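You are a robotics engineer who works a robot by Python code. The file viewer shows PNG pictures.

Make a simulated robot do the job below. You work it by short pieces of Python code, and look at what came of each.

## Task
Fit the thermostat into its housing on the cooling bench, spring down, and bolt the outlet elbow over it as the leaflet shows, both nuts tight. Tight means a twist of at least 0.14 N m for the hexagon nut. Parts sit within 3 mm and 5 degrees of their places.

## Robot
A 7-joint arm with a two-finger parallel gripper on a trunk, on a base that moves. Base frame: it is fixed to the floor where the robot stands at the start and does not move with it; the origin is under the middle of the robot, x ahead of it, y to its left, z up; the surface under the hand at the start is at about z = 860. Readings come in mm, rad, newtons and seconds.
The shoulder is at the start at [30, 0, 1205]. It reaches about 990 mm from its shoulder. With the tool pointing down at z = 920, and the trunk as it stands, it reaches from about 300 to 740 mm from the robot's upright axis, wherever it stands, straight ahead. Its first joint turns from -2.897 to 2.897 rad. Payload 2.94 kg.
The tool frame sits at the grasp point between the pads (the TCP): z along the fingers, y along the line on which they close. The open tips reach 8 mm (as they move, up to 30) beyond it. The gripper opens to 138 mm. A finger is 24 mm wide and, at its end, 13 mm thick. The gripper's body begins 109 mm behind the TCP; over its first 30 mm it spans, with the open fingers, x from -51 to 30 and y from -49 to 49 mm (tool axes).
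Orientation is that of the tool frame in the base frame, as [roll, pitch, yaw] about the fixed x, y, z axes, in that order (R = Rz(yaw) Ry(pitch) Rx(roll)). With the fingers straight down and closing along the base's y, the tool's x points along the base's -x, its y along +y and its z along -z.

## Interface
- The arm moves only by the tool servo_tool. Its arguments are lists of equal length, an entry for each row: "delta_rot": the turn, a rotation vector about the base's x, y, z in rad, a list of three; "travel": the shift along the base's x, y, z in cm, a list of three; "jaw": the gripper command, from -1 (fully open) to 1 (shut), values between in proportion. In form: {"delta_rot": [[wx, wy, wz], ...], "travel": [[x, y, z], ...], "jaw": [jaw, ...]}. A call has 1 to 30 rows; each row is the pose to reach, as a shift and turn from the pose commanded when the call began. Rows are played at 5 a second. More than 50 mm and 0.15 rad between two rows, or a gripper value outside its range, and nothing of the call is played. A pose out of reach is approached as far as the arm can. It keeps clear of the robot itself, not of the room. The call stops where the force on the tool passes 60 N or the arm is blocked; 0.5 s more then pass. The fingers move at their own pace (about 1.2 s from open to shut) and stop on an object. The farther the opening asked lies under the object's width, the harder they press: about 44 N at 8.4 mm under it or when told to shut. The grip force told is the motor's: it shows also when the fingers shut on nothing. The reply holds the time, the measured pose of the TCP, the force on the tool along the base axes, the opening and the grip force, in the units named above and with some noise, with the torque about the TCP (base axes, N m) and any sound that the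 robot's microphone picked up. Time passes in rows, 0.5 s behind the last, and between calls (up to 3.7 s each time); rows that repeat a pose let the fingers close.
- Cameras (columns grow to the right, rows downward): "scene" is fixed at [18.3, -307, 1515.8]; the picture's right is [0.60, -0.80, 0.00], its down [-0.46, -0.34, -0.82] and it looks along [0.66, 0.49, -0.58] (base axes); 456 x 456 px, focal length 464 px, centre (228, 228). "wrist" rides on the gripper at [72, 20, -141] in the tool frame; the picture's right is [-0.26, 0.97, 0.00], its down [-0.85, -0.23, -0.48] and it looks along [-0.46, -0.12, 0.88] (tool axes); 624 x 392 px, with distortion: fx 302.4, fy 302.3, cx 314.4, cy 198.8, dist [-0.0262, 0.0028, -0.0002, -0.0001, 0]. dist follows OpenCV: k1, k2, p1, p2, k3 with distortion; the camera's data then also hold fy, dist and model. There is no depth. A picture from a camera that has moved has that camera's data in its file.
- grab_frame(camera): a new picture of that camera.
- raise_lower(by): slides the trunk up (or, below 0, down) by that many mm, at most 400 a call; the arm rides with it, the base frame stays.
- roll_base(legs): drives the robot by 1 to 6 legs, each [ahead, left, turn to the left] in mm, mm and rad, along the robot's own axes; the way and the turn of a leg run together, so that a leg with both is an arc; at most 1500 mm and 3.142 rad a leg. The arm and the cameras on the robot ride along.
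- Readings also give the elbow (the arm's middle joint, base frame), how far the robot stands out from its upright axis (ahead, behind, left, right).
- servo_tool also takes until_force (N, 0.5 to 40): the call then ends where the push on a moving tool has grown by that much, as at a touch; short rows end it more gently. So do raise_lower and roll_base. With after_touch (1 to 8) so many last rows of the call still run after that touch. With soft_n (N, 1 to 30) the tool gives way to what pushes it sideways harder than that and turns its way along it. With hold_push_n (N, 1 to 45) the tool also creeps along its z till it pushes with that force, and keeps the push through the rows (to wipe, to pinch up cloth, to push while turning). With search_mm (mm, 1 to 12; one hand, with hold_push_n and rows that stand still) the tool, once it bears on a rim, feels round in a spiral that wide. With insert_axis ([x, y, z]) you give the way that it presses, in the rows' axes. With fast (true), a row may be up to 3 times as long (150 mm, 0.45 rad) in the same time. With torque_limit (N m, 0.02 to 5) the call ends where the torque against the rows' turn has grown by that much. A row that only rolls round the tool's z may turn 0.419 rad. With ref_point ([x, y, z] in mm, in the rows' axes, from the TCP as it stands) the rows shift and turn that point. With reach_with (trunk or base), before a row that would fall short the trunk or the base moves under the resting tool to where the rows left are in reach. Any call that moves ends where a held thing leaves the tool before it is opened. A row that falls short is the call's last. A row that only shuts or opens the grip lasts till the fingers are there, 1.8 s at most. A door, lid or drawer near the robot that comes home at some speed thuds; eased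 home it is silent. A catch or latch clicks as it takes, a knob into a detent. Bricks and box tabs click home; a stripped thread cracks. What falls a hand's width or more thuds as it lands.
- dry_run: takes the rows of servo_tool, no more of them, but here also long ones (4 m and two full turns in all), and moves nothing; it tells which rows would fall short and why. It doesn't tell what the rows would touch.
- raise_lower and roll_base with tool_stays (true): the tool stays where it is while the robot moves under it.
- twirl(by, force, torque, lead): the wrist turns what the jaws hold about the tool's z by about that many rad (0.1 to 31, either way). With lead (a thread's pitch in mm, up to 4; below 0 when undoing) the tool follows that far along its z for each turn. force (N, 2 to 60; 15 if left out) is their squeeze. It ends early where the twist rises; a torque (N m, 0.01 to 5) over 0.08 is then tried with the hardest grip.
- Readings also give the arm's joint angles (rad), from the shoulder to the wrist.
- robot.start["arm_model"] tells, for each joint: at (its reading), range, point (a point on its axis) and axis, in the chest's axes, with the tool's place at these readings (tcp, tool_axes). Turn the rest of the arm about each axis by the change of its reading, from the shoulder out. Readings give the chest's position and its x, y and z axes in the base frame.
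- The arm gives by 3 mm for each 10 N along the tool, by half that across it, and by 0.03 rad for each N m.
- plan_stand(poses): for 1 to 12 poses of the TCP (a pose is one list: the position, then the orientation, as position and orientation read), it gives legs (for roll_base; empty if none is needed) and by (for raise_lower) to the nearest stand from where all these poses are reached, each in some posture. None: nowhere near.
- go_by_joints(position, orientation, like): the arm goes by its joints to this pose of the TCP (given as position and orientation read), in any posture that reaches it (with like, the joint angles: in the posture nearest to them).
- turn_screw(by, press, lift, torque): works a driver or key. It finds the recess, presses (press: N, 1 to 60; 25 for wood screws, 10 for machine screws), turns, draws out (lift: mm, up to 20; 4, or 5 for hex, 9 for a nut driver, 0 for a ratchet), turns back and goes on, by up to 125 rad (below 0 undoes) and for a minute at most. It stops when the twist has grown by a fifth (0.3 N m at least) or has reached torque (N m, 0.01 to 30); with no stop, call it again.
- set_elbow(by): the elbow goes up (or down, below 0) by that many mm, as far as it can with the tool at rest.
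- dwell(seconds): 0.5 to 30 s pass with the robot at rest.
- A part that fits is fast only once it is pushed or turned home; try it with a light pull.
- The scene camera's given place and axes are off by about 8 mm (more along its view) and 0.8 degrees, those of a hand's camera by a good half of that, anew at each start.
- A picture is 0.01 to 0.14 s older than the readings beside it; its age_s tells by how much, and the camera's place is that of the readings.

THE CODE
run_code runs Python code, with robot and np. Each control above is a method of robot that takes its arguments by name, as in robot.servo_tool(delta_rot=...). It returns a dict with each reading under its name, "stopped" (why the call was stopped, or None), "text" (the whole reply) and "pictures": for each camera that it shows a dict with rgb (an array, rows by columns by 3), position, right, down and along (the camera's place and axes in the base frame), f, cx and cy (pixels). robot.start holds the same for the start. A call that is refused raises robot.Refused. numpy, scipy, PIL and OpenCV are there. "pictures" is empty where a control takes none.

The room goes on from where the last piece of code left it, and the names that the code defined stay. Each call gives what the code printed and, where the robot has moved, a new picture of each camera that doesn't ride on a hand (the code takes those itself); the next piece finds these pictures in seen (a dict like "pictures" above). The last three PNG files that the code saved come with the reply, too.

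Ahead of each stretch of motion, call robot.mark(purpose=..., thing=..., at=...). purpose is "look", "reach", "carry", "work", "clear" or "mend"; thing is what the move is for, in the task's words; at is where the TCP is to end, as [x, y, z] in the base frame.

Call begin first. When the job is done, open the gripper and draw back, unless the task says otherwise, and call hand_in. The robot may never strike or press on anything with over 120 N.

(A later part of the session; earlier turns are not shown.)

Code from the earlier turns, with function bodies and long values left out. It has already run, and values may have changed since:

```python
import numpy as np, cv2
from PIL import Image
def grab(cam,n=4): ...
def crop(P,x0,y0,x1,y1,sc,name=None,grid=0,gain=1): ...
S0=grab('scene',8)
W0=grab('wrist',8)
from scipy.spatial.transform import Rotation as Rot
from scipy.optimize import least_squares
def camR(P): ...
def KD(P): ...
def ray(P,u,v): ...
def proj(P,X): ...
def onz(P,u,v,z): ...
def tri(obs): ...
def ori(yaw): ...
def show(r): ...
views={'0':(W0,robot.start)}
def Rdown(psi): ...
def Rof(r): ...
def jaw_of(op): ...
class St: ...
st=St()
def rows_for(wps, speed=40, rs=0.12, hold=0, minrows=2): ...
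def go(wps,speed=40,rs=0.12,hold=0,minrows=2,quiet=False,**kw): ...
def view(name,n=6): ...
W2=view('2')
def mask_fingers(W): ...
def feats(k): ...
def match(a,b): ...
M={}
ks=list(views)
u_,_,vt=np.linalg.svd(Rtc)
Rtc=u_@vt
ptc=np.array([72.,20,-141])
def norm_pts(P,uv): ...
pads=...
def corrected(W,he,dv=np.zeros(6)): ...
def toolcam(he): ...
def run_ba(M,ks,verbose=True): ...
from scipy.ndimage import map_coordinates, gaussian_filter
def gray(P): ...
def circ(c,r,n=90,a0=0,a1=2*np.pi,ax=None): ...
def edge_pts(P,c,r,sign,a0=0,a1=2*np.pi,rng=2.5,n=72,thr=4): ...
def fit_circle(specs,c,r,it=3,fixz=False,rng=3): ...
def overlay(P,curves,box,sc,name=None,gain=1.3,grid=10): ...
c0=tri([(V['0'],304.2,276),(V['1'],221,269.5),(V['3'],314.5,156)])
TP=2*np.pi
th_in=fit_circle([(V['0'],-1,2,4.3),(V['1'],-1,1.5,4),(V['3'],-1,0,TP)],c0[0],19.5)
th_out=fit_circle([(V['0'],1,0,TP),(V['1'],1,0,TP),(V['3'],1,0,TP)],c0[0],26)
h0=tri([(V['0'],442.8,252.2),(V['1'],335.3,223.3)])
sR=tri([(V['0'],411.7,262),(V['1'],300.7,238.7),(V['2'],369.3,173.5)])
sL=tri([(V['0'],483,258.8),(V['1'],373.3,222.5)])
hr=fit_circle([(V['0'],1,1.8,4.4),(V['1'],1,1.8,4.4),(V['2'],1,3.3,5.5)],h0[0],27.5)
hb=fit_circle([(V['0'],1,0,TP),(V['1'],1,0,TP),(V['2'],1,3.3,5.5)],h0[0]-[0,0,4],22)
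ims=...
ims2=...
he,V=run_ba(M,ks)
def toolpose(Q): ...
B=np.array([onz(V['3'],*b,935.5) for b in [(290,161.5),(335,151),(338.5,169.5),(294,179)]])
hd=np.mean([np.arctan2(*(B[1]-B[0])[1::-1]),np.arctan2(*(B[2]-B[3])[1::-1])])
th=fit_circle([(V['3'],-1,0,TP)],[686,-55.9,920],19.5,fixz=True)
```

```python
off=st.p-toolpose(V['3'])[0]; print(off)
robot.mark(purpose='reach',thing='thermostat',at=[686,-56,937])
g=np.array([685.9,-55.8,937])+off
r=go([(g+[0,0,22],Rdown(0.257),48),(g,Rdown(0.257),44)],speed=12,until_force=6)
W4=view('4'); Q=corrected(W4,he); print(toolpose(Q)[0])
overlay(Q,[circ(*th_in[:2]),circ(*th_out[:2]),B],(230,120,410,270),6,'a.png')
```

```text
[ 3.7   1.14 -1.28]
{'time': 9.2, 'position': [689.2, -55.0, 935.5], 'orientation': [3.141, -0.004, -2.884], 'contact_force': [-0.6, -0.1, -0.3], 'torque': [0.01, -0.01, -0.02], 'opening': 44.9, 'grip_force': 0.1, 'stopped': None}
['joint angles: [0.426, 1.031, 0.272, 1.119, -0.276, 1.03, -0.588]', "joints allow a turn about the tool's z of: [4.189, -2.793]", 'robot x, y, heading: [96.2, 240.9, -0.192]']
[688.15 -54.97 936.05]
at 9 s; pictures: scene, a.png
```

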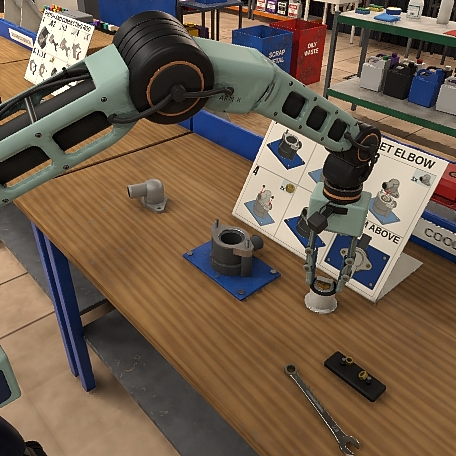

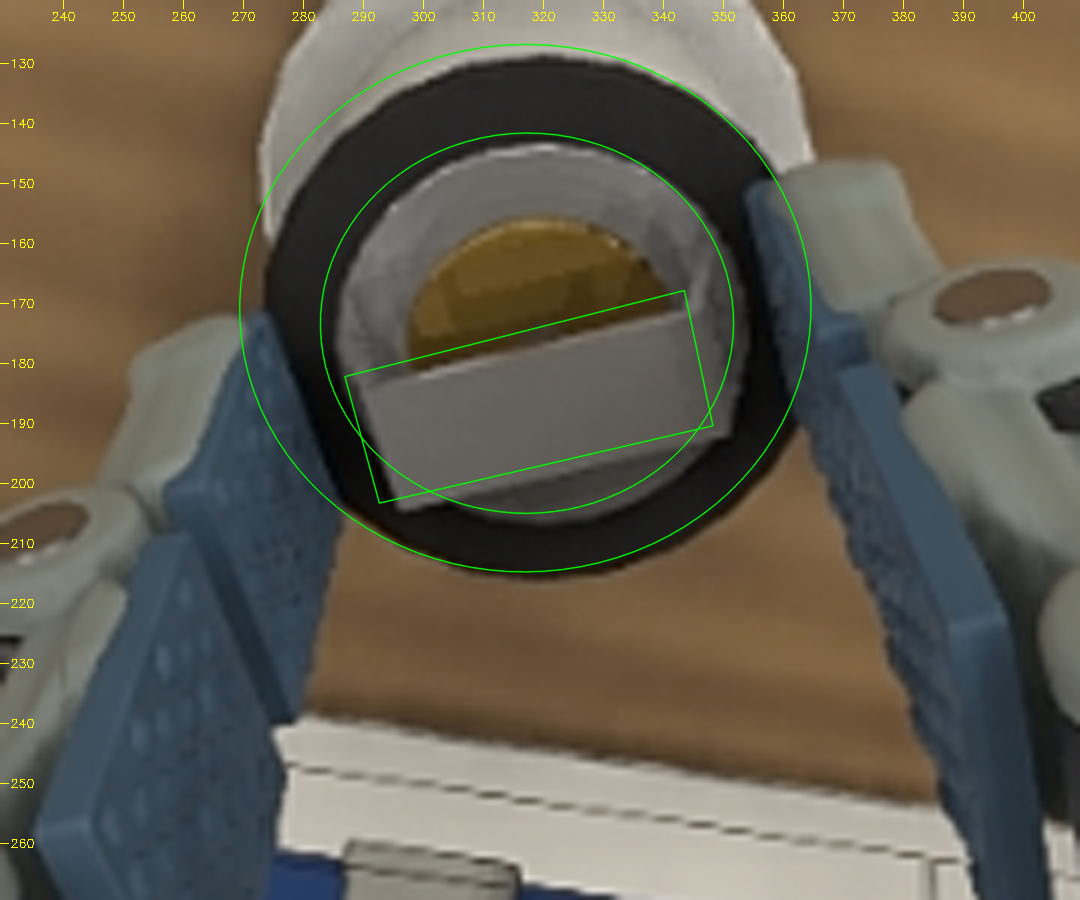

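```python
def fit_known(P,c,r,sign,a0=0,a1=TP,it=3,rng=4):
    c=np.array(c,float)
    for t in range(it):
        e=edge_pts(P,c,r,sign,a0,a1,rng=rng if t==0 else 1.5); o=P['position']; d=norm_pts(P,e)@camR(P).T
        s=least_squares(lambda x: np.linalg.norm((o+d*((x[2]-o[2])/d[:,2])[:,None])[:,:2]-x[:2],axis=1)-r,c,loss='soft_l1',f_scale=.2); c=s.x
    return c,np.median(abs(s.fun))
c,e=fit_known(Q,onz(Q,319.7,175,920),19.5,-1); p,R=toolpose(Q); print(c,e,c-p,R.T@(c-p))
```

```text
[687.31 -54.29 919.48] 0.10934785859819485 [ -0.84   0.68 -16.57] [ 0.56  0.87 16.57]
at 9 s; pictures: none, as the robot has not moved
```

```python
r=go([(st.p,st.R,23)],minrows=1,hold=1)
robot.mark(purpose='carry',thing='thermostat',at=[664,152,970])
if 24<r['opening']<33:
    r=go([(st.p+[0,0,45],st.R,23),(st.p+[-2,12,85],Rdown(0.22),23)],speed=18)
    W5=view('5'); Q=corrected(W5,he); crop(W5,0,0,624,392,2,'a.png',50)
    S=grab('scene'); crop(S,270,190,370,320,8,'b.png',10,gain=1.3)
```

```text
{'time': 10.1, 'position': [689.2, -54.9, 935.5], 'orientation': [3.139, -0.004, -2.884], 'contact_force': [0.0, 0.2, 0.9], 'torque': [0.04, 0.05, -0.03], 'opening': 35.1, 'grip_force': 44.1, 'stopped': None}
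['mean force: [0.17, 0.03, 0.19]', 'joint angles: [0.428, 1.031, 0.272, 1.117, -0.276, 1.031, -0.588]', "joints allow a turn about the tool's z of: [4.189, -2.793]", 'robot x, y, heading: [96.2, 240.9, -0.192]']
at 10 s; pictures: scene
```

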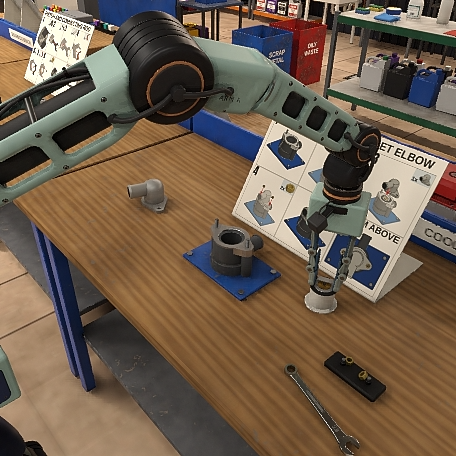

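```python
W5=view('5'); Q=corrected(W5,he); crop(W5,240,120,400,260,8,'a.png',10,gain=1.4)
crop(S0,300,268,345,316,22,'b.png',10,gain=1.3)
c,e=fit_known(Q,onz(Q,319.7,175,920),19.5,-1); p,R=toolpose(Q); print(c,e,c-p,R.T@(c-p))
```

```text
[687.71 -54.83 919.48] 0.11381660726059906 [ -0.33   0.02 -16.66] [ 0.23  0.08 16.66]
at 10 s; pictures: a.png, b.png
```

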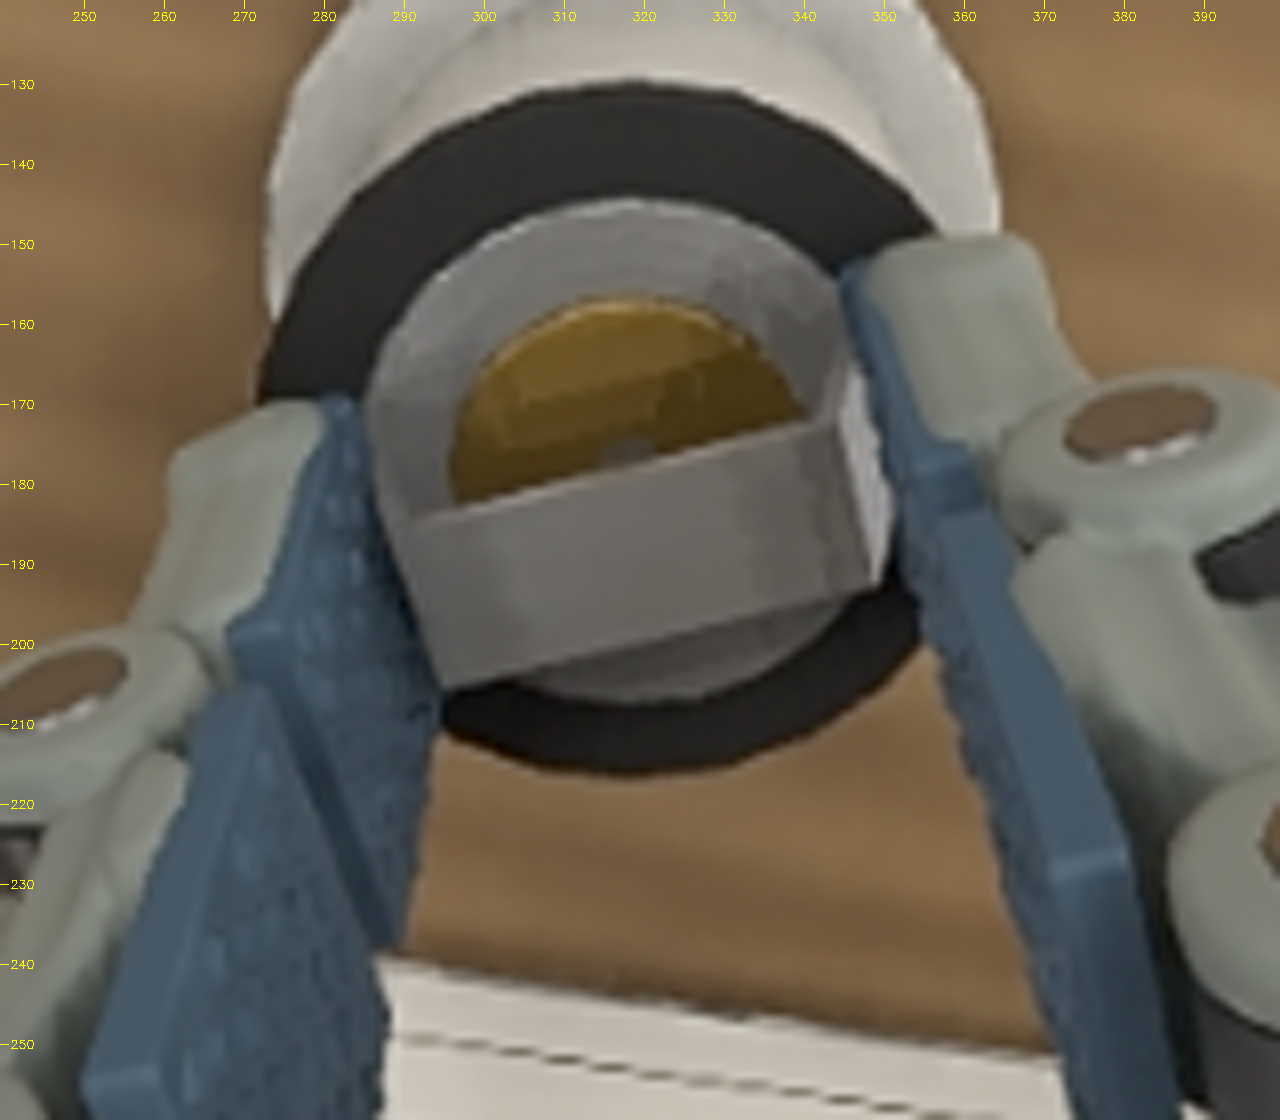

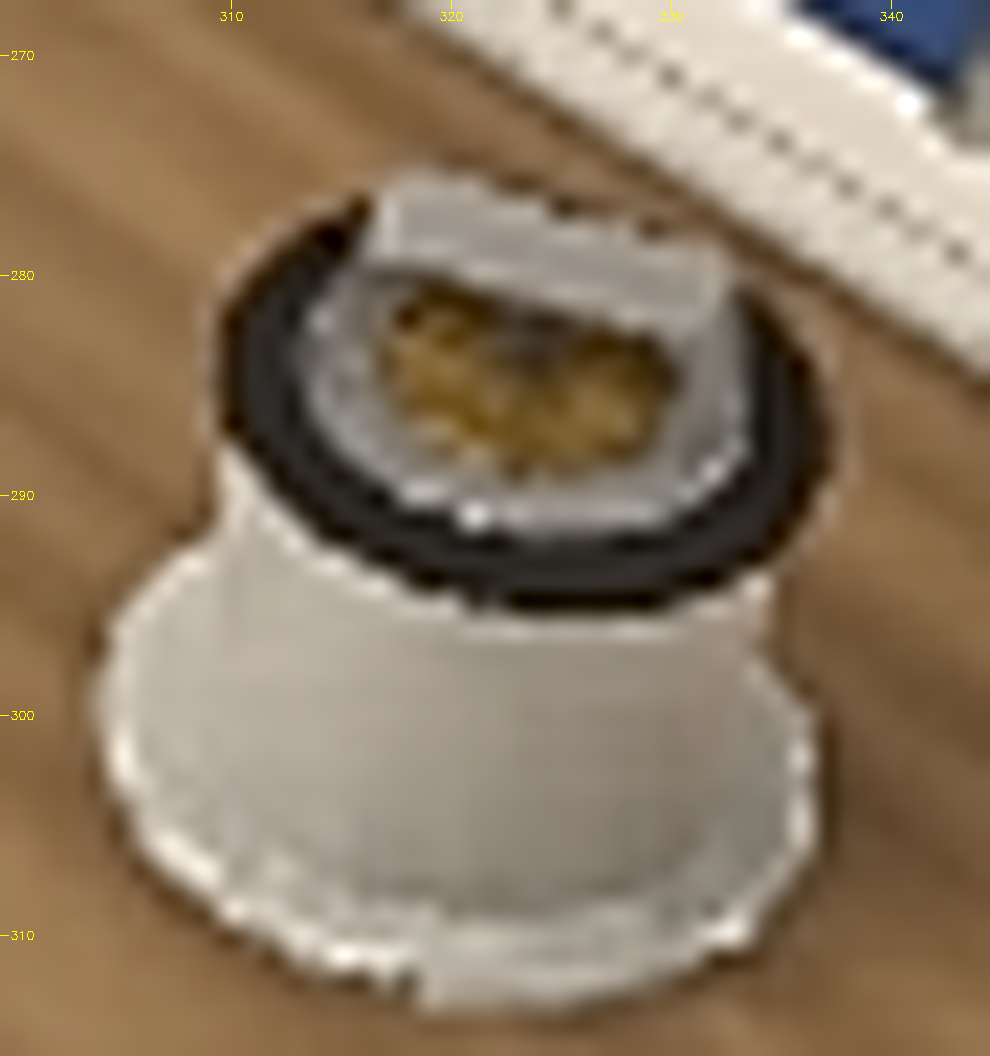

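```python
robot.mark(purpose='carry',thing='thermostat',at=[664,152,970])
r=go([(st.p+[0,0,50],st.R,23),(st.p+[-2,10,85],Rdown(0.22),23),([676,60,1045],Rdown(0.0),23),([667,145,1035],Rdown(-0.194),23)],speed=28)
W6=view('6'); Q=corrected(W6,he); crop(W6,0,0,624,392,2,'a.png',50)
S=grab('scene'); crop(S,180,140,350,320,7,'b.png',10,gain=1.3)
```

```text
{'time': 12.3, 'position': [678.0, 25.2, 1038.3], 'orientation': [-3.141, 0.003, -3.072], 'contact_force': [-1.1, 0.0, 0.0], 'torque': [-0.03, -0.04, 0.0], 'opening': 22.7, 'grip_force': 0.1, 'stopped': 'stopped in row 9: the held thing left the tool; the commanded pose is now the measured one'}
['joint angles: [0.347, 0.763, 0.284, 1.319, -0.222, 1.089, -0.295]', "joints allow a turn about the tool's z of: [3.84, -3.142]", 'robot x, y, heading: [96.3, 240.8, -0.194]', 'heard: thud', 'stopped in row 9: the held thing left the tool; the commanded pose is now the measured one']
at 13 s; pictures: scene, a.png, b.png
```

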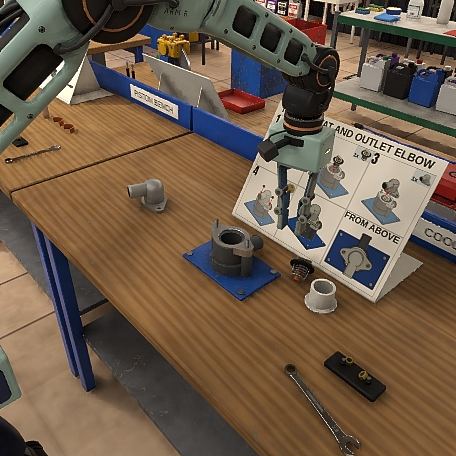

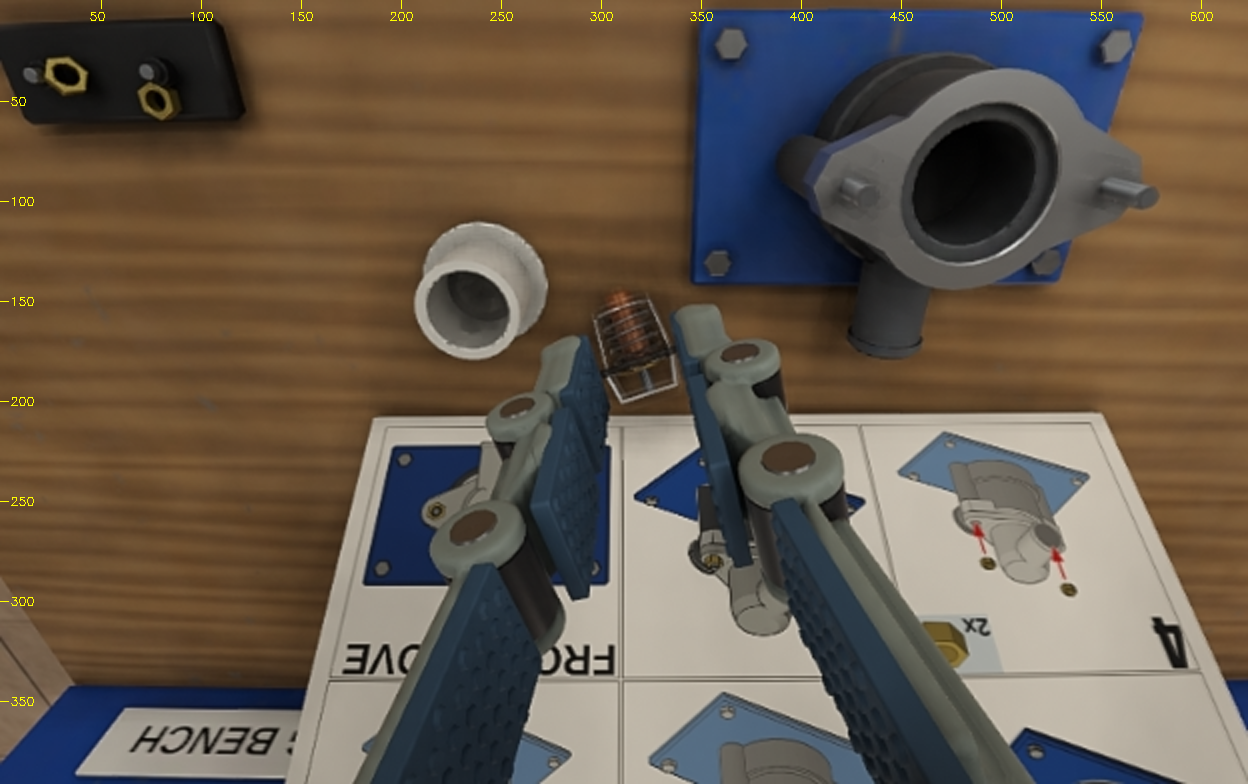

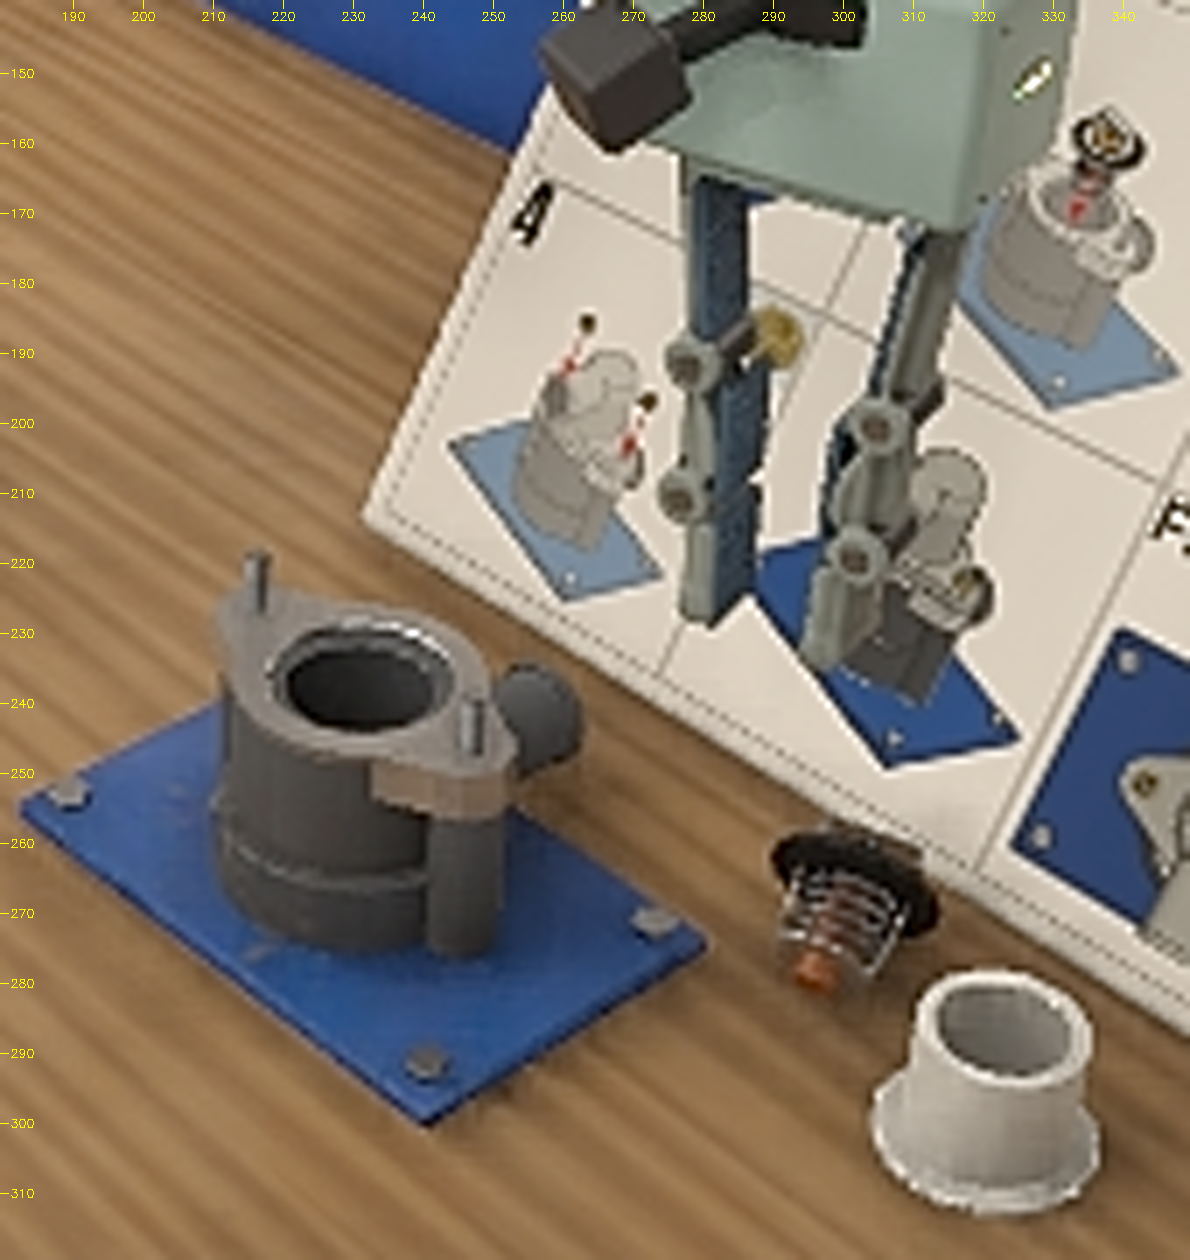

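```python
W6b=grab('wrist',8); S6=grab('scene',8)
print(np.abs(W6b['rgb'].astype(int)-W6['rgb']).max())
crop(W6b,280,130,360,215,14,'a.png',5,gain=1.5)
crop(S6,280,248,325,290,26,'b.png',5,gain=1.6)
def add_views(new,old=None):
    global ks,he,V
    for b in new:
        for a in (old or ks):
            if a!=b and (a,b) not in M: 
                m=match(a,b)
                if len(m)>8: M[a,b]=m[::max(1,len(m)//150)]
        if b not in ks: ks.append(b)
    he,V=run_ba(M,ks)
add_views(['4','6'])
print({k:len(v) for k,v in M.items()})
```

```text
60
he [-3.47  2.91  1.52] [2.27 0.72 0.41] sd [0.41 1.47 2.65] [2.15 2.11 2.14]
0 [-0.56  0.11  0.21] [0.08 0.28 0.13]
1 [ 0.12 -0.08 -0.24] [ 0.16  1.63 -0.73]
2 [ 0.16  0.03 -0.66] [0.3  0.11 0.25]
3 [0.9  1.08 0.13] [ 0.72 -1.17 -0.41]
4 [-0.64 -0.74  0.39] [ 0.31 -0.06  0.13]
6 [ 0.02 -0.39  0.18] [-0.73 -0.39  0.76]
pads [11.81 -8.22 11.85  5.8 ] [-0.82 -0.73  0.21  0.24 -0.43  0.71  0.24 -0.36 -0.33 -0.24  0.33  0.02 -0.06  0.46 -0.25 -0.07  0.77 -0.18 -0.13  0.6  -0.32  0.06  0.82 -0.5 ] med 0.3588266742551399
{('0', '1'): 265, ('0', '2'): 191, ('0', '3'): 79, ('1', '2'): 231, ('1', '3'): 60, ('2', '3'): 162, ('0', '4'): 38, ('1', '4'): 26, ('2', '4'): 45, ('3', '4'): 175, ('0', '6'): 126, ('1', '6'): 138, ('2', '6'): 244, ('3', '6'): 139, ('4', '6'): 31}
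at 13 s; pictures: a.png, b.png
```

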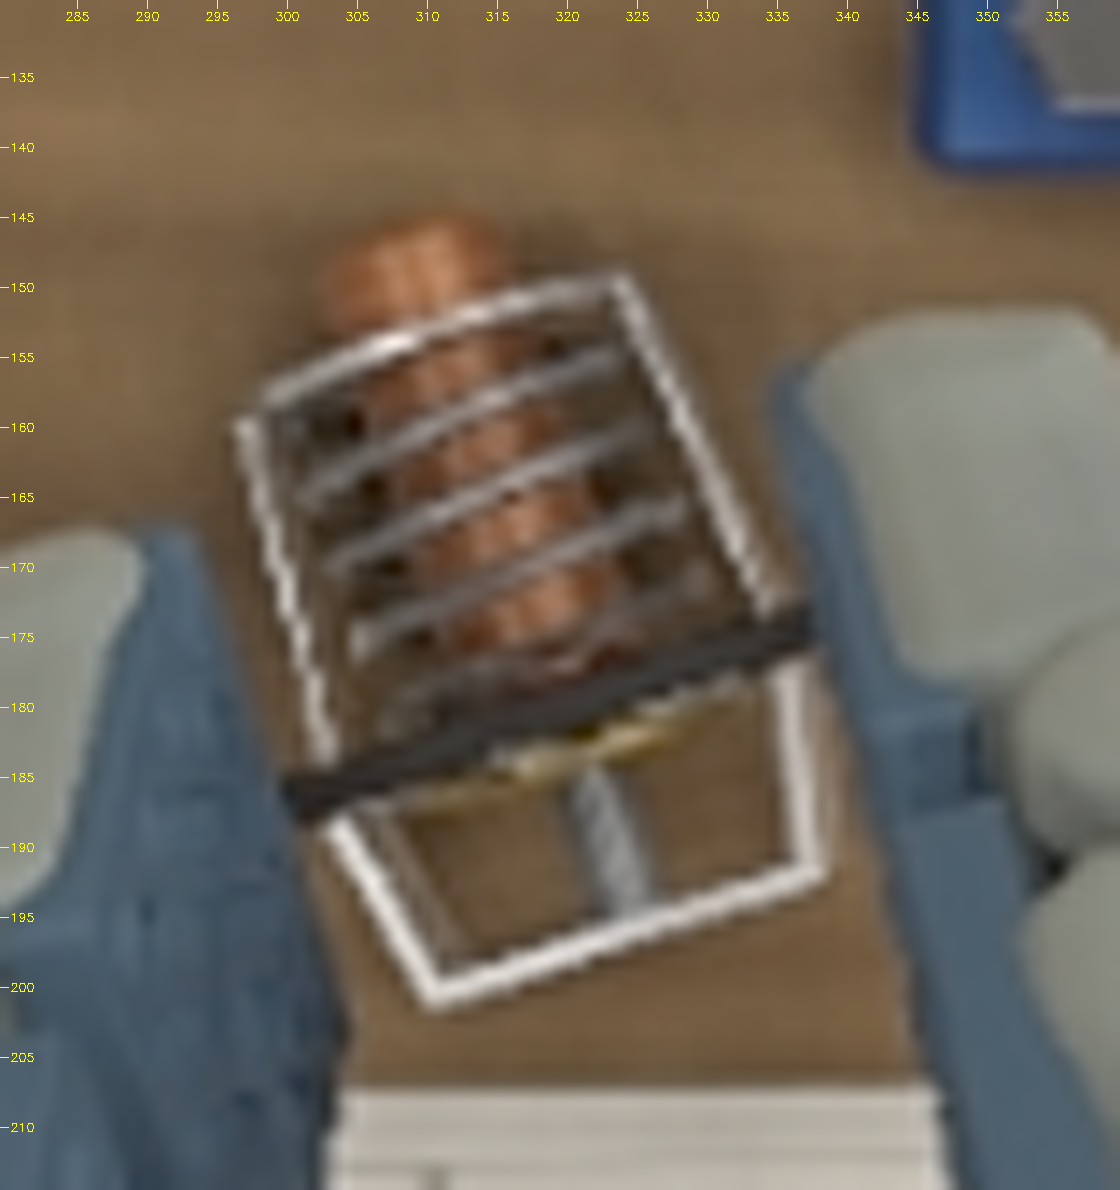

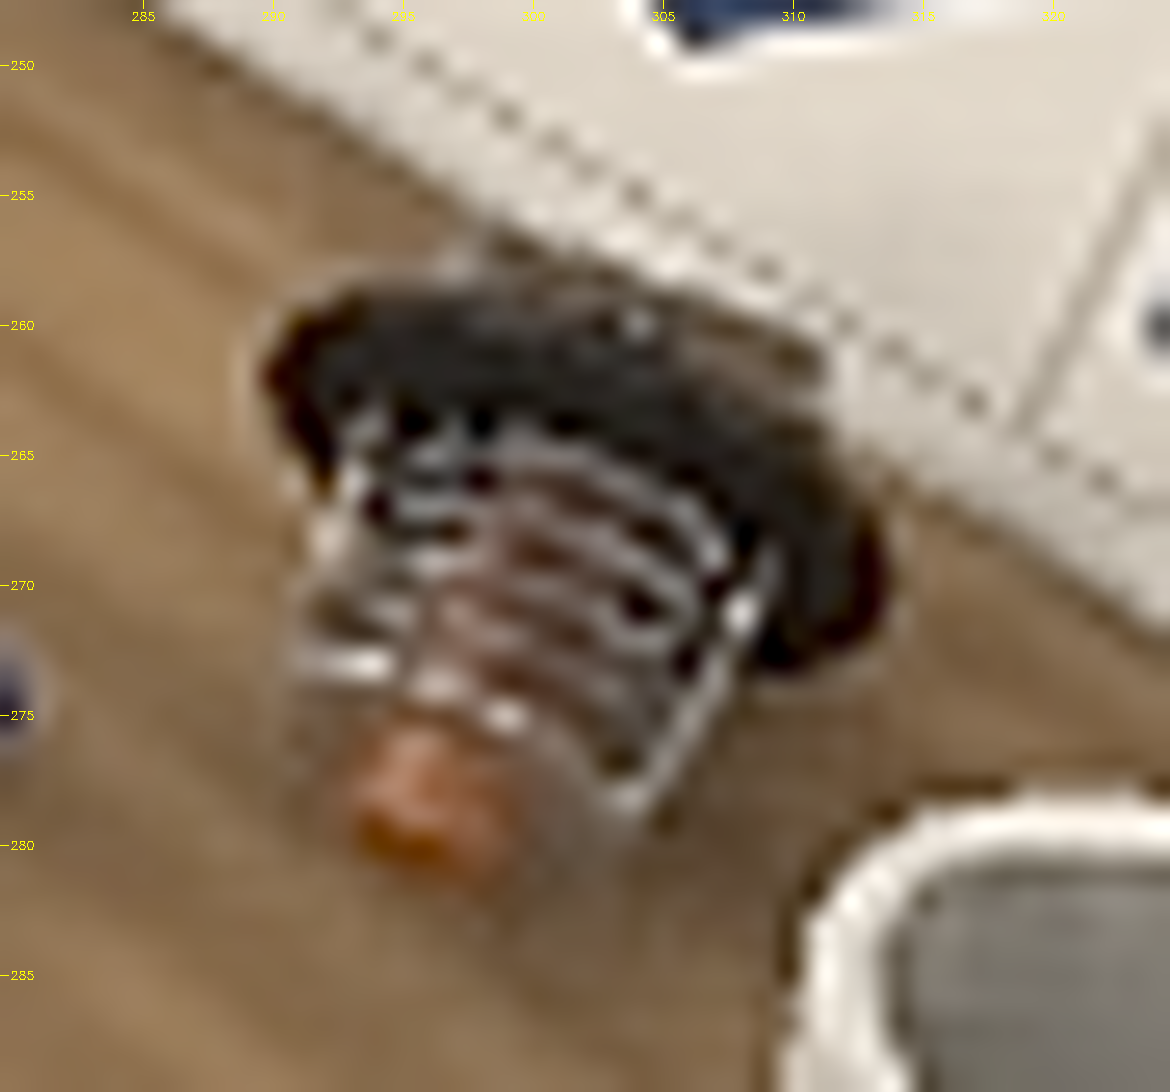

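```python
def allpts():
    out=[]
    for (a,b),v in M.items():
        if np.linalg.norm(V[a]['position']-V[b]['position'])<100: continue
        for m in v:
            X,e=tri([(V[a],*m[0]),(V[b],*m[1])])
            if e.max()<.4: out.append(X)
    return np.array(out)
A=allpts(); nn=A[:,0]*.9815-A[:,1]*.1915; tt=A[:,0]*.1915+A[:,1]*.9815
tb=A[(nn<740)&(A[:,2]<881)]; print('table',len(tb),np.percentile(tb[:,2],[10,30,50,70,90]))
lf=A[(nn>780)&(A[:,2]>890)&(tt>0)&(tt<430)]
s=least_squares(lambda x: x[0]+x[1]*lf[:,1]+x[2]*(lf[:,2]-876)-lf[:,0],[790,.19,.5],loss='cauchy'); LF=s.x; print('leaflet x=',LF,len(lf),np.median(abs(s.fun)))
bolts={'nr':tri([(V['0'],375.3,203.6),(V['1'],271,185),(V['2'],324,99),(V['3'],515.5,29),(V['6'],365.3,22)]),
'fr':tri([(V['0'],374.3,252.6),(V['1'],290,235.5),(V['2'],322.6,182.5),(V['3'],458,156.3),(V['6'],358.8,131.6)]),
'nl':tri([(V['1'],381.5,156.8),(V['2'],486,100),(V['6'],558,22.7)]),'fl':tri([(V['1'],391.5,212),(V['6'],523,131)])}
for k in bolts: print(k,bolts[k])
hr=fit_circle([(V['0'],1,1.8,4.4),(V['1'],1,1.8,4.4),(V['2'],1,3.3,5.5),(V['6'],1,1.8,4.6)],[664,152,954],27.5); print('recess',hr)
hb=fit_circle([(V['0'],1,0,TP),(V['1'],1,0,TP),(V['2'],1,3.3,5.5),(V['6'],1,-1.6,1.6)],[664,152,950],22); print('bore',hb)
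ho=fit_circle([(V['6'],-1,-.7,.3),(V['6'],-1,2.5,3.4),(V['1'],-1,2.5,3.4),(V['1'],-1,-.8,-.2),(V['2'],-1,-.8,-.2),(V['0'],-1,2.5,3.4)],[664,152,954],36.5); print('outer',ho)
overlay(V['6'],[circ(*hr[:2]),circ(*hb[:2]),circ(*ho[:2]),[sR[0]],[sL[0]]],(390,20,590,160),7,'a.png')
crop(W6,0,0,130,70,10,'b.png',10,gain=1.4)
```

```text
table 65 [871.79 873.93 875.09 876.19 878.75]
leaflet x= [772.98   0.19   0.59] 918 1.034895201906295
nr (array([602.87,  80.35, 886.25]), array([0.48, 0.66, 0.38, 0.42, 0.23]))
fr (array([695.16,  62.97, 886.07]), array([0.2 , 0.18, 0.71, 0.09, 0.56]))
nl (array([633.08, 241.88, 886.86]), array([0.1 , 0.27, 0.18]))
fl (array([726.05, 224.59, 884.97]), array([0.02, 0.02]))
recess (array([662.02, 150.32, 958.23]), np.float64(26.230272919631528), np.float64(0.2863175174411765), [56, 59, 72, 72])
bore (array([664.7 , 152.68, 949.4 ]), np.float64(21.839426750621435), np.float64(0.14480445630221084), [72, 72, 68, 71])
outer (array([664.33, 152.57, 955.02]), np.float64(37.924948754699905), np.float64(0.165065343390431), [72, 72, 72, 72, 72, 72])
at 13 s; pictures: a.png, b.png
```

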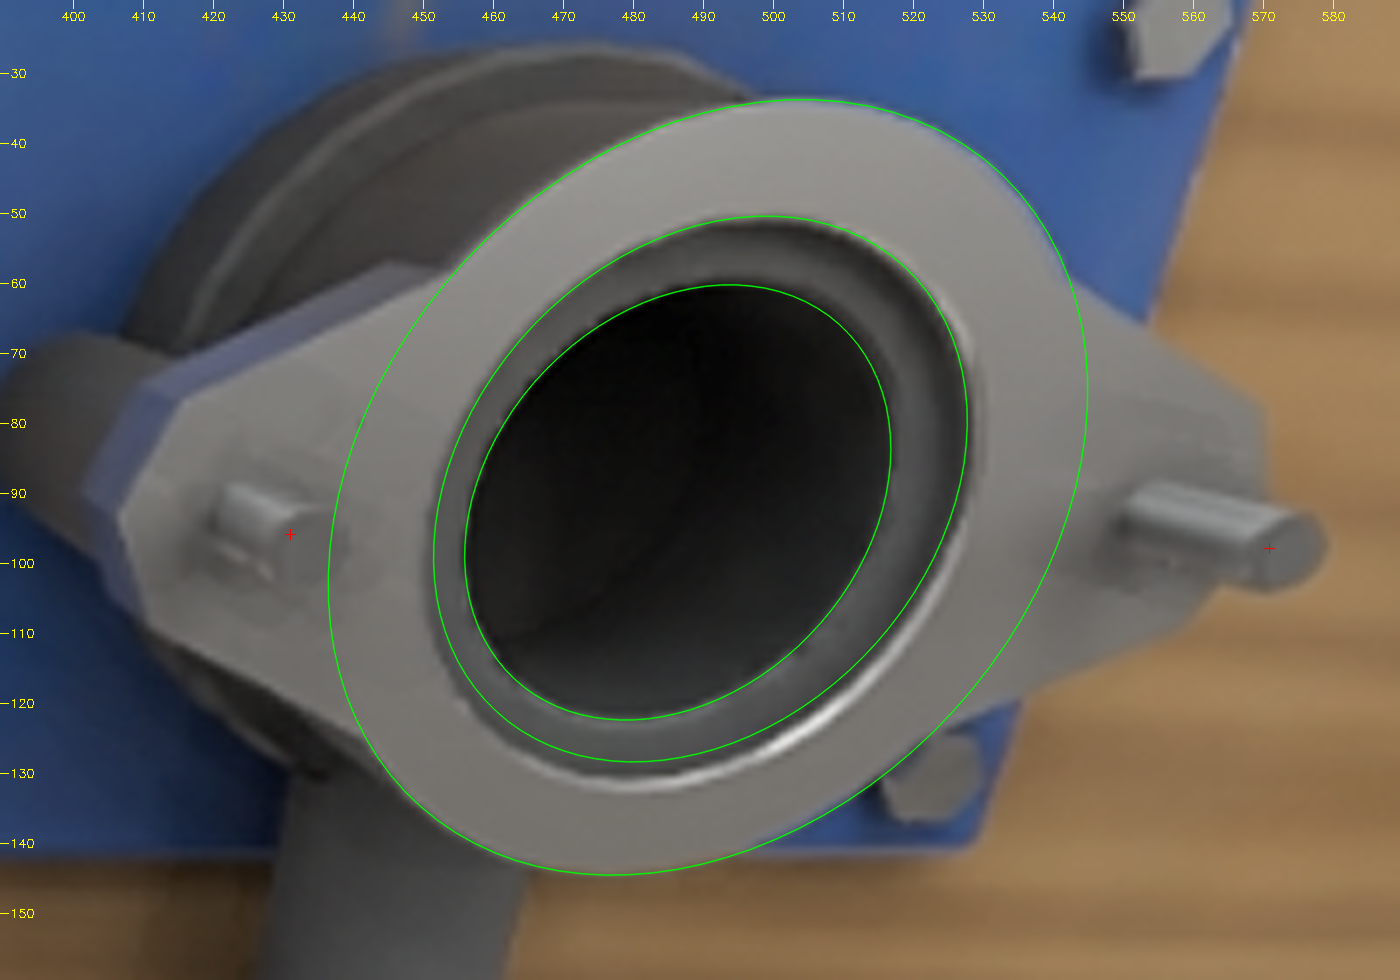

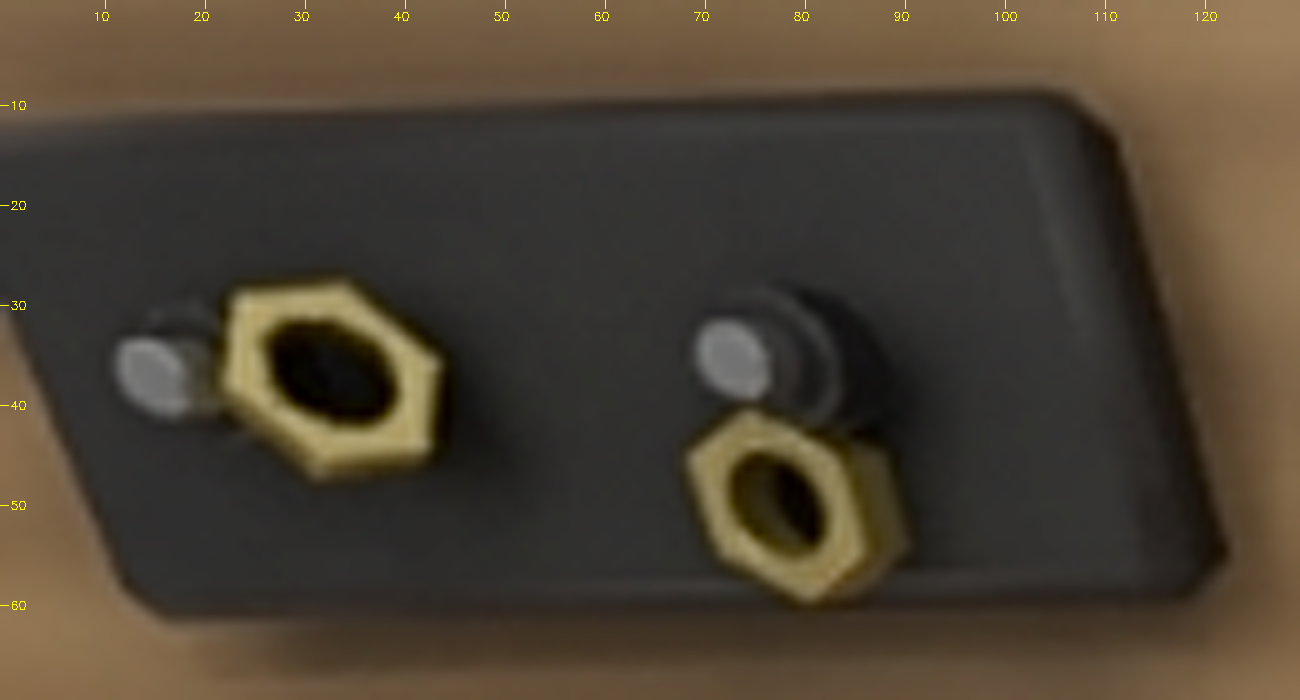

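```python
H=np.array([664.5,152.6,955.])
sL=tri([(V['0'],483,258.8),(V['1'],373.3,222.5),(V['6'],573,98)]); print(sL)
pegA=tri([(V['0'],217,222),(V['2'],80.3,108.6),(V['6'],72.7,35.2)]); pegB=tri([(V['2'],31,109),(V['6'],14.5,37),(V['1'],97,236.5)]); print(pegA,pegB)
cup=fit_circle([(V['6'],-1,-2,1.3)],onz(V['6'],233,156,915),24,fixz=True);print(cup)
pp=[(bolts['nr'][0],(240.3,291)),(bolts['fr'][0],(272.8,270.7)),(bolts['nl'][0],(189.2,252.6)),(sL[0],(216.3,218.8)),(2*np.r_[H[:2],sL[0][2]]-sL[0],(247.2,239.5)),
(pegA[0],(343.3,358.7)),(pegB[0],(368.9,377.8)),(np.array([686,-55.9,920]),(323.3,285.3)),(H,(231.3,236.6)),
(tri([(V['0'],245.8,172),(V['1'],136,176.5),(V['2'],120.3,26.5)])[0],(290.3,368.5)),
(tri([(V['0'],269.7,294.7),(V['1'],207,294),(V['6'],186.5,208.5)])[0],(375,301.5)),(tri([(V['0'],499,281),(V['1'],437,245.5),(V['6'],550.5,206)])[0],(231.5,213))]
def res(x):
    Q=corrected(S0,x); return np.r_[(proj(Q,[p[0] for p in pp])-np.array([p[1] for p in pp])).ravel()/.4,x[:3]/12,x[3:]/.02]
s=least_squares(res,np.zeros(6),loss='soft_l1',x_scale=[1,1,1,.002,.002,.002]); sc_he=s.x; print(s.x[:3],s.x[3:]*1000,s.fun[:-6]*.4, corrected(S0,sc_he)['position'])
SC=corrected(S6,sc_he)
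def scene(n=6): return corrected(grab('scene',n),sc_he)
V6=dict(V['6']); V6['rgb']=W6b['rgb']
def frame(hd,el,roll):
    a=np.array([np.cos(el)*np.cos(hd),np.cos(el)*np.sin(hd),np.sin(el)]); y=np.array([-np.sin(hd),np.cos(hd),0]); x=np.cross(y,a)
    return np.c_[x,y,a]@Rot.from_euler('z',roll).as_matrix()
def th_curves(c,F):
    return [circ(c,27,60,ax=F),circ(c-4.5*F[:,2],27,60,ax=F),circ(c-35*F[:,2],17.5,60,ax=F),circ(c-43*F[:,2],7.5,30,ax=F),c+np.array([[6.5,-15,15.5],[6.5,15,15.5],[-6.5,15,15.5],[-6.5,-15,15.5]])@F.T]
print(tri([(V6,309,147.5),(SC,295.8,279)]),tri([(V6,319,181),(SC,302,265)]))
c=onz(V6,319.3,181.5,902); F=frame(np.radians(10),np.radians(17),0); print(c)
Image.fromarray(np.hstack([overlay(V6,th_curves(c,F),(280,130,360,215),9),overlay(SC,th_curves(c,F),(280,245,325,290),17)])).save('a.png')
```

```text
(array([672.76, 199.11, 972.2 ]), array([0.18, 0.24, 0.39]))
(array([ 564.22, -160.13,  898.38]), array([0.27, 0.17, 0.27])) (array([ 555.12, -209.06,  899.43]), array([0.55, 0.21, 0.42]))
(array([686.73, -55.84, 915.  ]), np.float64(24.2187836226227), np.float64(0.09741699050366215), [72])
[ 11.   -17.34   6.96] [ -2.58  -0.2  -16.07] [ 0.45  0.16  0.26  0.3   0.46 -0.13 -0.39  0.64  0.08 -0.1   0.18  0.62  0.04 -0.2   0.32 -0.38 -0.31 -0.73 -0.65 -0.26 -0.28  0.23 -0.34 -0.02] [  37.44 -306.44 1525.98]
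(array([702.17,  11.89, 886.7 ]), array([0.09, 0.09])) (array([733.37,  16.38, 901.66]), array([0.39, 0.39]))
[734.12  16.31 902.  ]
at 13 s; pictures: a.png
```

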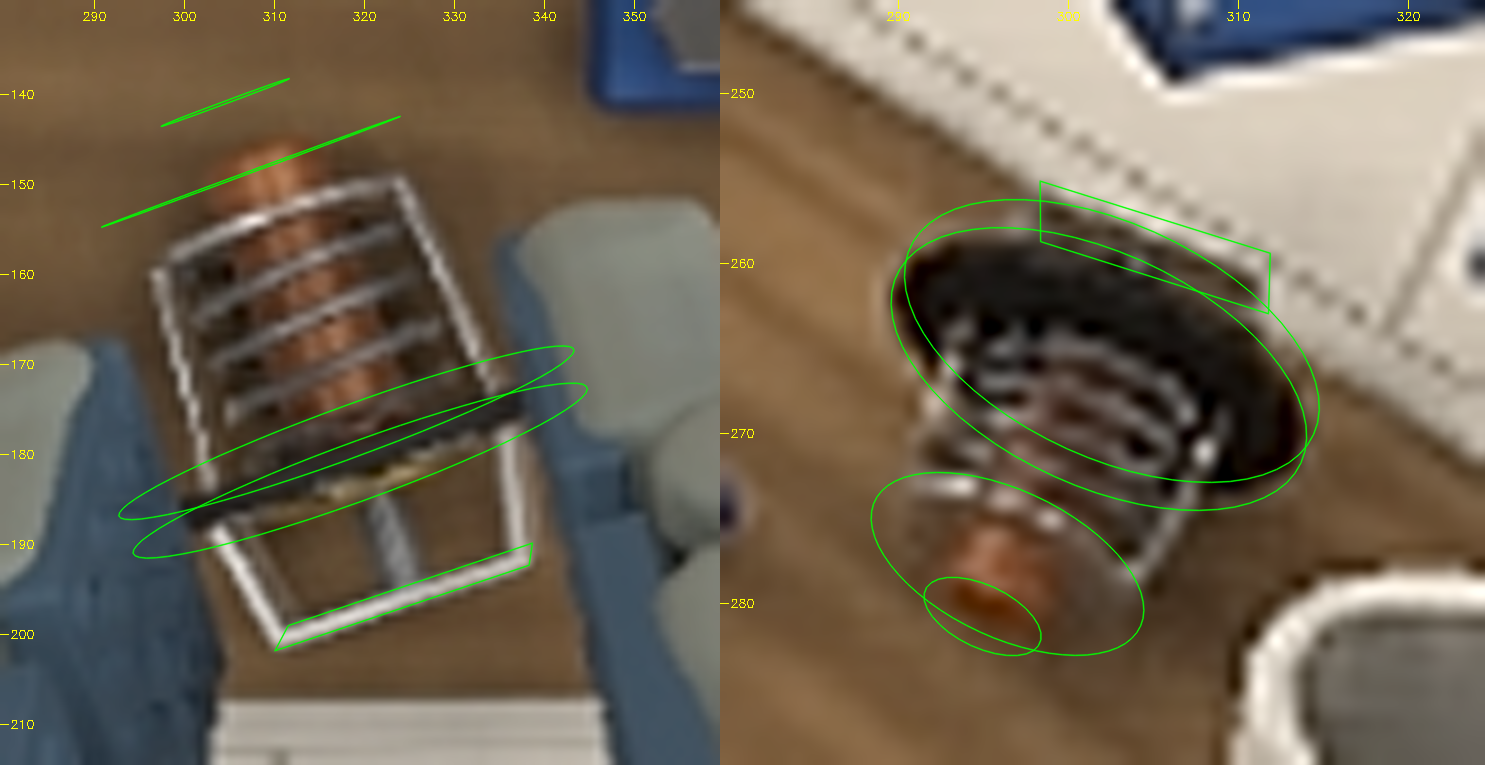

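```python
def th_curves(c,F):
    return [circ(c,27,60,ax=F),circ(c-3*F[:,2],27,60,ax=F),circ(c-29.5*F[:,2],15.5,60,ax=F),circ(c-36.5*F[:,2],7,30,ax=F),c+np.array([[6.5,-15,15.5],[6.5,15,15.5],[-6.5,15,15.5],[-6.5,-15,15.5]])@F.T]
c=onz(V6,319.4,181.7,900.5); F=frame(np.radians(9.3),np.radians(24.5),0); print(c)
Image.fromarray(np.hstack([overlay(V6,th_curves(c,F),(280,130,360,215),9),overlay(SC,th_curves(c,F),(280,245,325,290),17)])).save('a.png')
print(st.p,st.r['position'],toolpose(V['6'])[0])
def Rtilt(psi,pitch):
    # pitch>0: fingers point forward (away from the robot)
    return Rot.from_euler('z',psi).as_matrix()@Rot.from_euler('y',-pitch).as_matrix()@np.diag([-1.,1,-1])
def dry(wps):
    tr=[((np.array(w[0])-st.p)/10).tolist() for w in wps]; dr=[Rot.from_matrix(w[1]@st.R.T).as_rotvec().tolist() for w in wps]
    r=robot.dry_run(travel=tr,delta_rot=dr,jaw=[jaw_of(w[2]) for w in wps]); print(r['text'])
for b in [0,10,18]:
    b=np.radians(b); al=np.pi/2-np.radians(24.5)-b
    dry([([742,18,960],Rtilt(.162,-b),70),([738,18,908],Rtilt(.162,-b),70),([738,18,1000],Rtilt(.162,-b),70),([700,90,1040],Rtilt(0,al/2),70),([664,152,1020],Rtilt(-.194,al),70),([664,152,962],Rtilt(-.194,al),70)])
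```

```text
[735.06  16.26 900.5 ]
[ 678.    25.2 1038.3] [678.0, 25.2, 1038.3] [ 676.33   25.18 1037.83]
every row is in reach
every row is in reach
would fall short: row 1, 2, 3 (row 1: the arm is stretched; short by 14.0 mm and 0.07 rad; another posture of the arm reaches the last pose; with reach_with the robot looks for a place from which the rows are in reach)
at 13 s; pictures: scene, a.png
```

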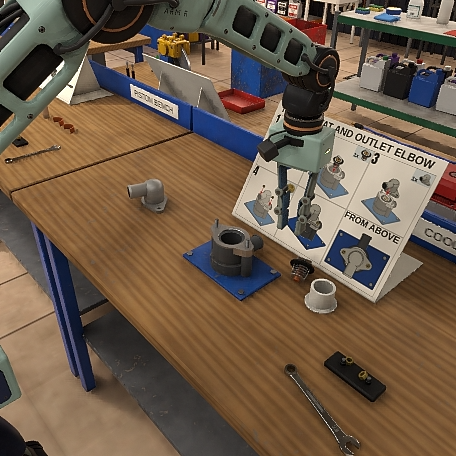

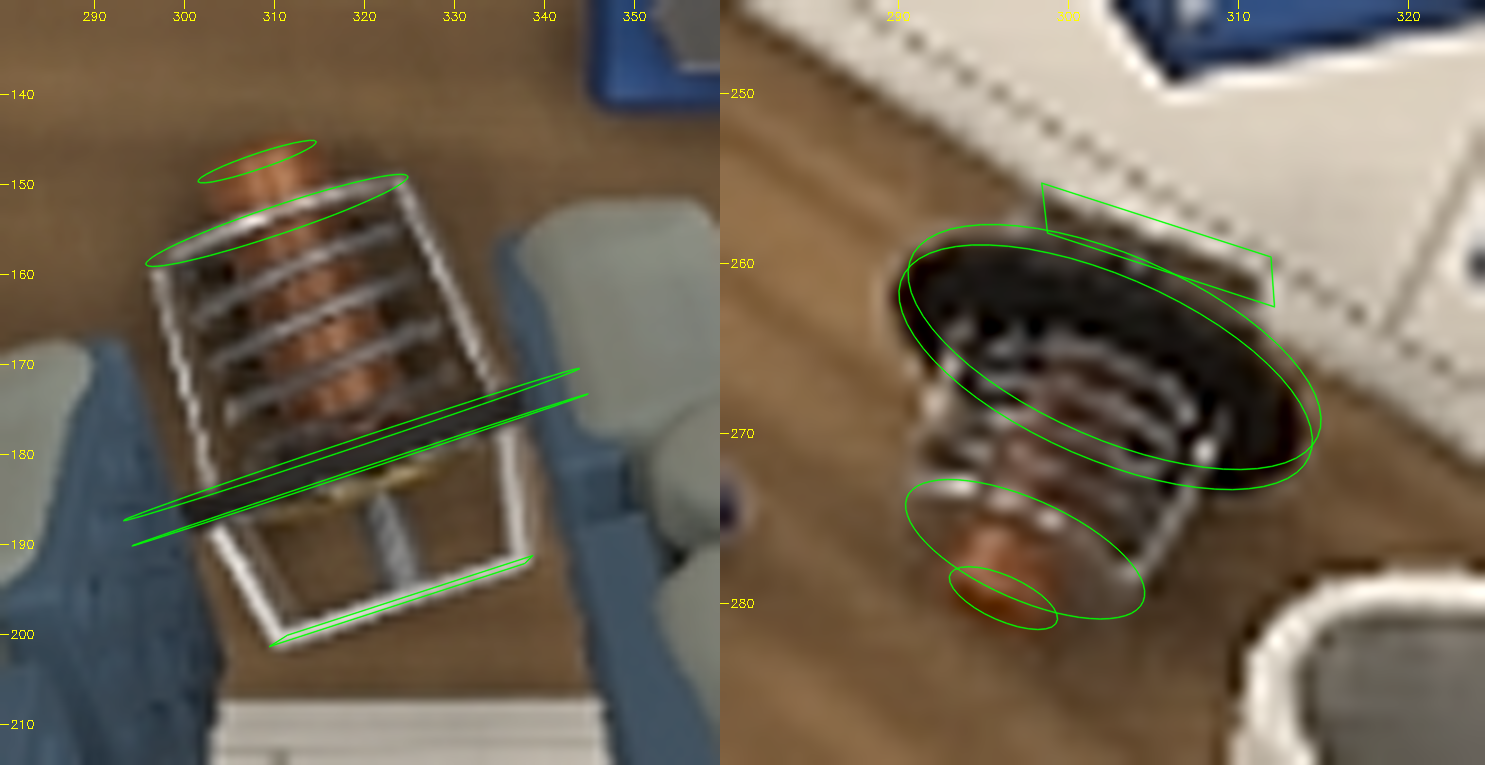

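```python
off=np.array([2,.5,-.3])
cm=c-1.5*F[:,2]; Rg=Rtilt(np.radians(9.3),-np.radians(10)); tgt_tool=np.array([7,0,7.1])
g=cm-Rg@tgt_tool; print(g)
robot.mark(purpose='mend',thing='thermostat',at=g.tolist())
r=go([(g+off-Rg[:,2]*75,Rg,66),(g+off-Rg[:,2]*38,Rg,72)],speed=25)
W7=view('7'); add_views(['7'],['2','3','4','6'])
p,R=toolpose(V['7']); print(p,st.p-p,R.T@(cm-p))
crop(W7,0,0,624,392,2,'a.png',50)
overlay(V['7'],th_curves(c,F),(250,100,390,220),9,'b.png')
```

```text
[741.73  17.36 905.65]
{'time': 14.7, 'position': [750.3, 20.0, 942.4], 'orientation': [3.093, -0.166, -2.712], 'contact_force': [-0.2, 0.2, -0.1], 'torque': [-0.01, 0.03, 0.0], 'opening': 72.1, 'grip_force': 0.0, 'stopped': None}
['joint angles: [0.176, 1.33, 0.276, 0.487, -0.34, 1.501, -0.653]', "joints allow a turn about the tool's z of: [3.84, -2.443]", 'robot x, y, heading: [96.2, 240.9, -0.192]']
he [-3.5  -0.27  6.99] [0.95 1.01 1.22] sd [0.38 1.22 2.25] [1.9  1.94 2.06]
0 [-0.73  0.13  0.24] [0.26 0.37 0.16]
1 [ 0.13  0.14 -0.13] [ 0.71  1.38 -0.55]
2 [ 0.38  0.12 -0.69] [ 0.27 -0.38  0.28]
3 [1.42 0.84 0.  ] [ 0.33 -1.4  -0.68]
4 [-0.1  -0.97  0.27] [-0.03 -0.25 -0.29]
6 [ 0.42 -0.41  0.2 ] [-0.77 -0.82  0.74]
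7 [-1.52  0.16  0.1 ] [0.15 1.2  0.36]
pads [11.81 -1.99 18.05 12.02] [-0.84 -0.61  0.25  0.33 -0.5   0.65  0.18 -0.43 -0.39 -0.19  0.31  0.05 -0.12  0.43 -0.29 -0.11  0.73 -0.11 -0.13  0.65 -0.38  0.01  0.78 -0.56] med 0.3638292625937736
[747.84  19.18 942.32] [ 2.41 -0.26  0.46] [ 6.89  0.96 44.3 ]
at 15 s; pictures: scene, a.png, b.png
```

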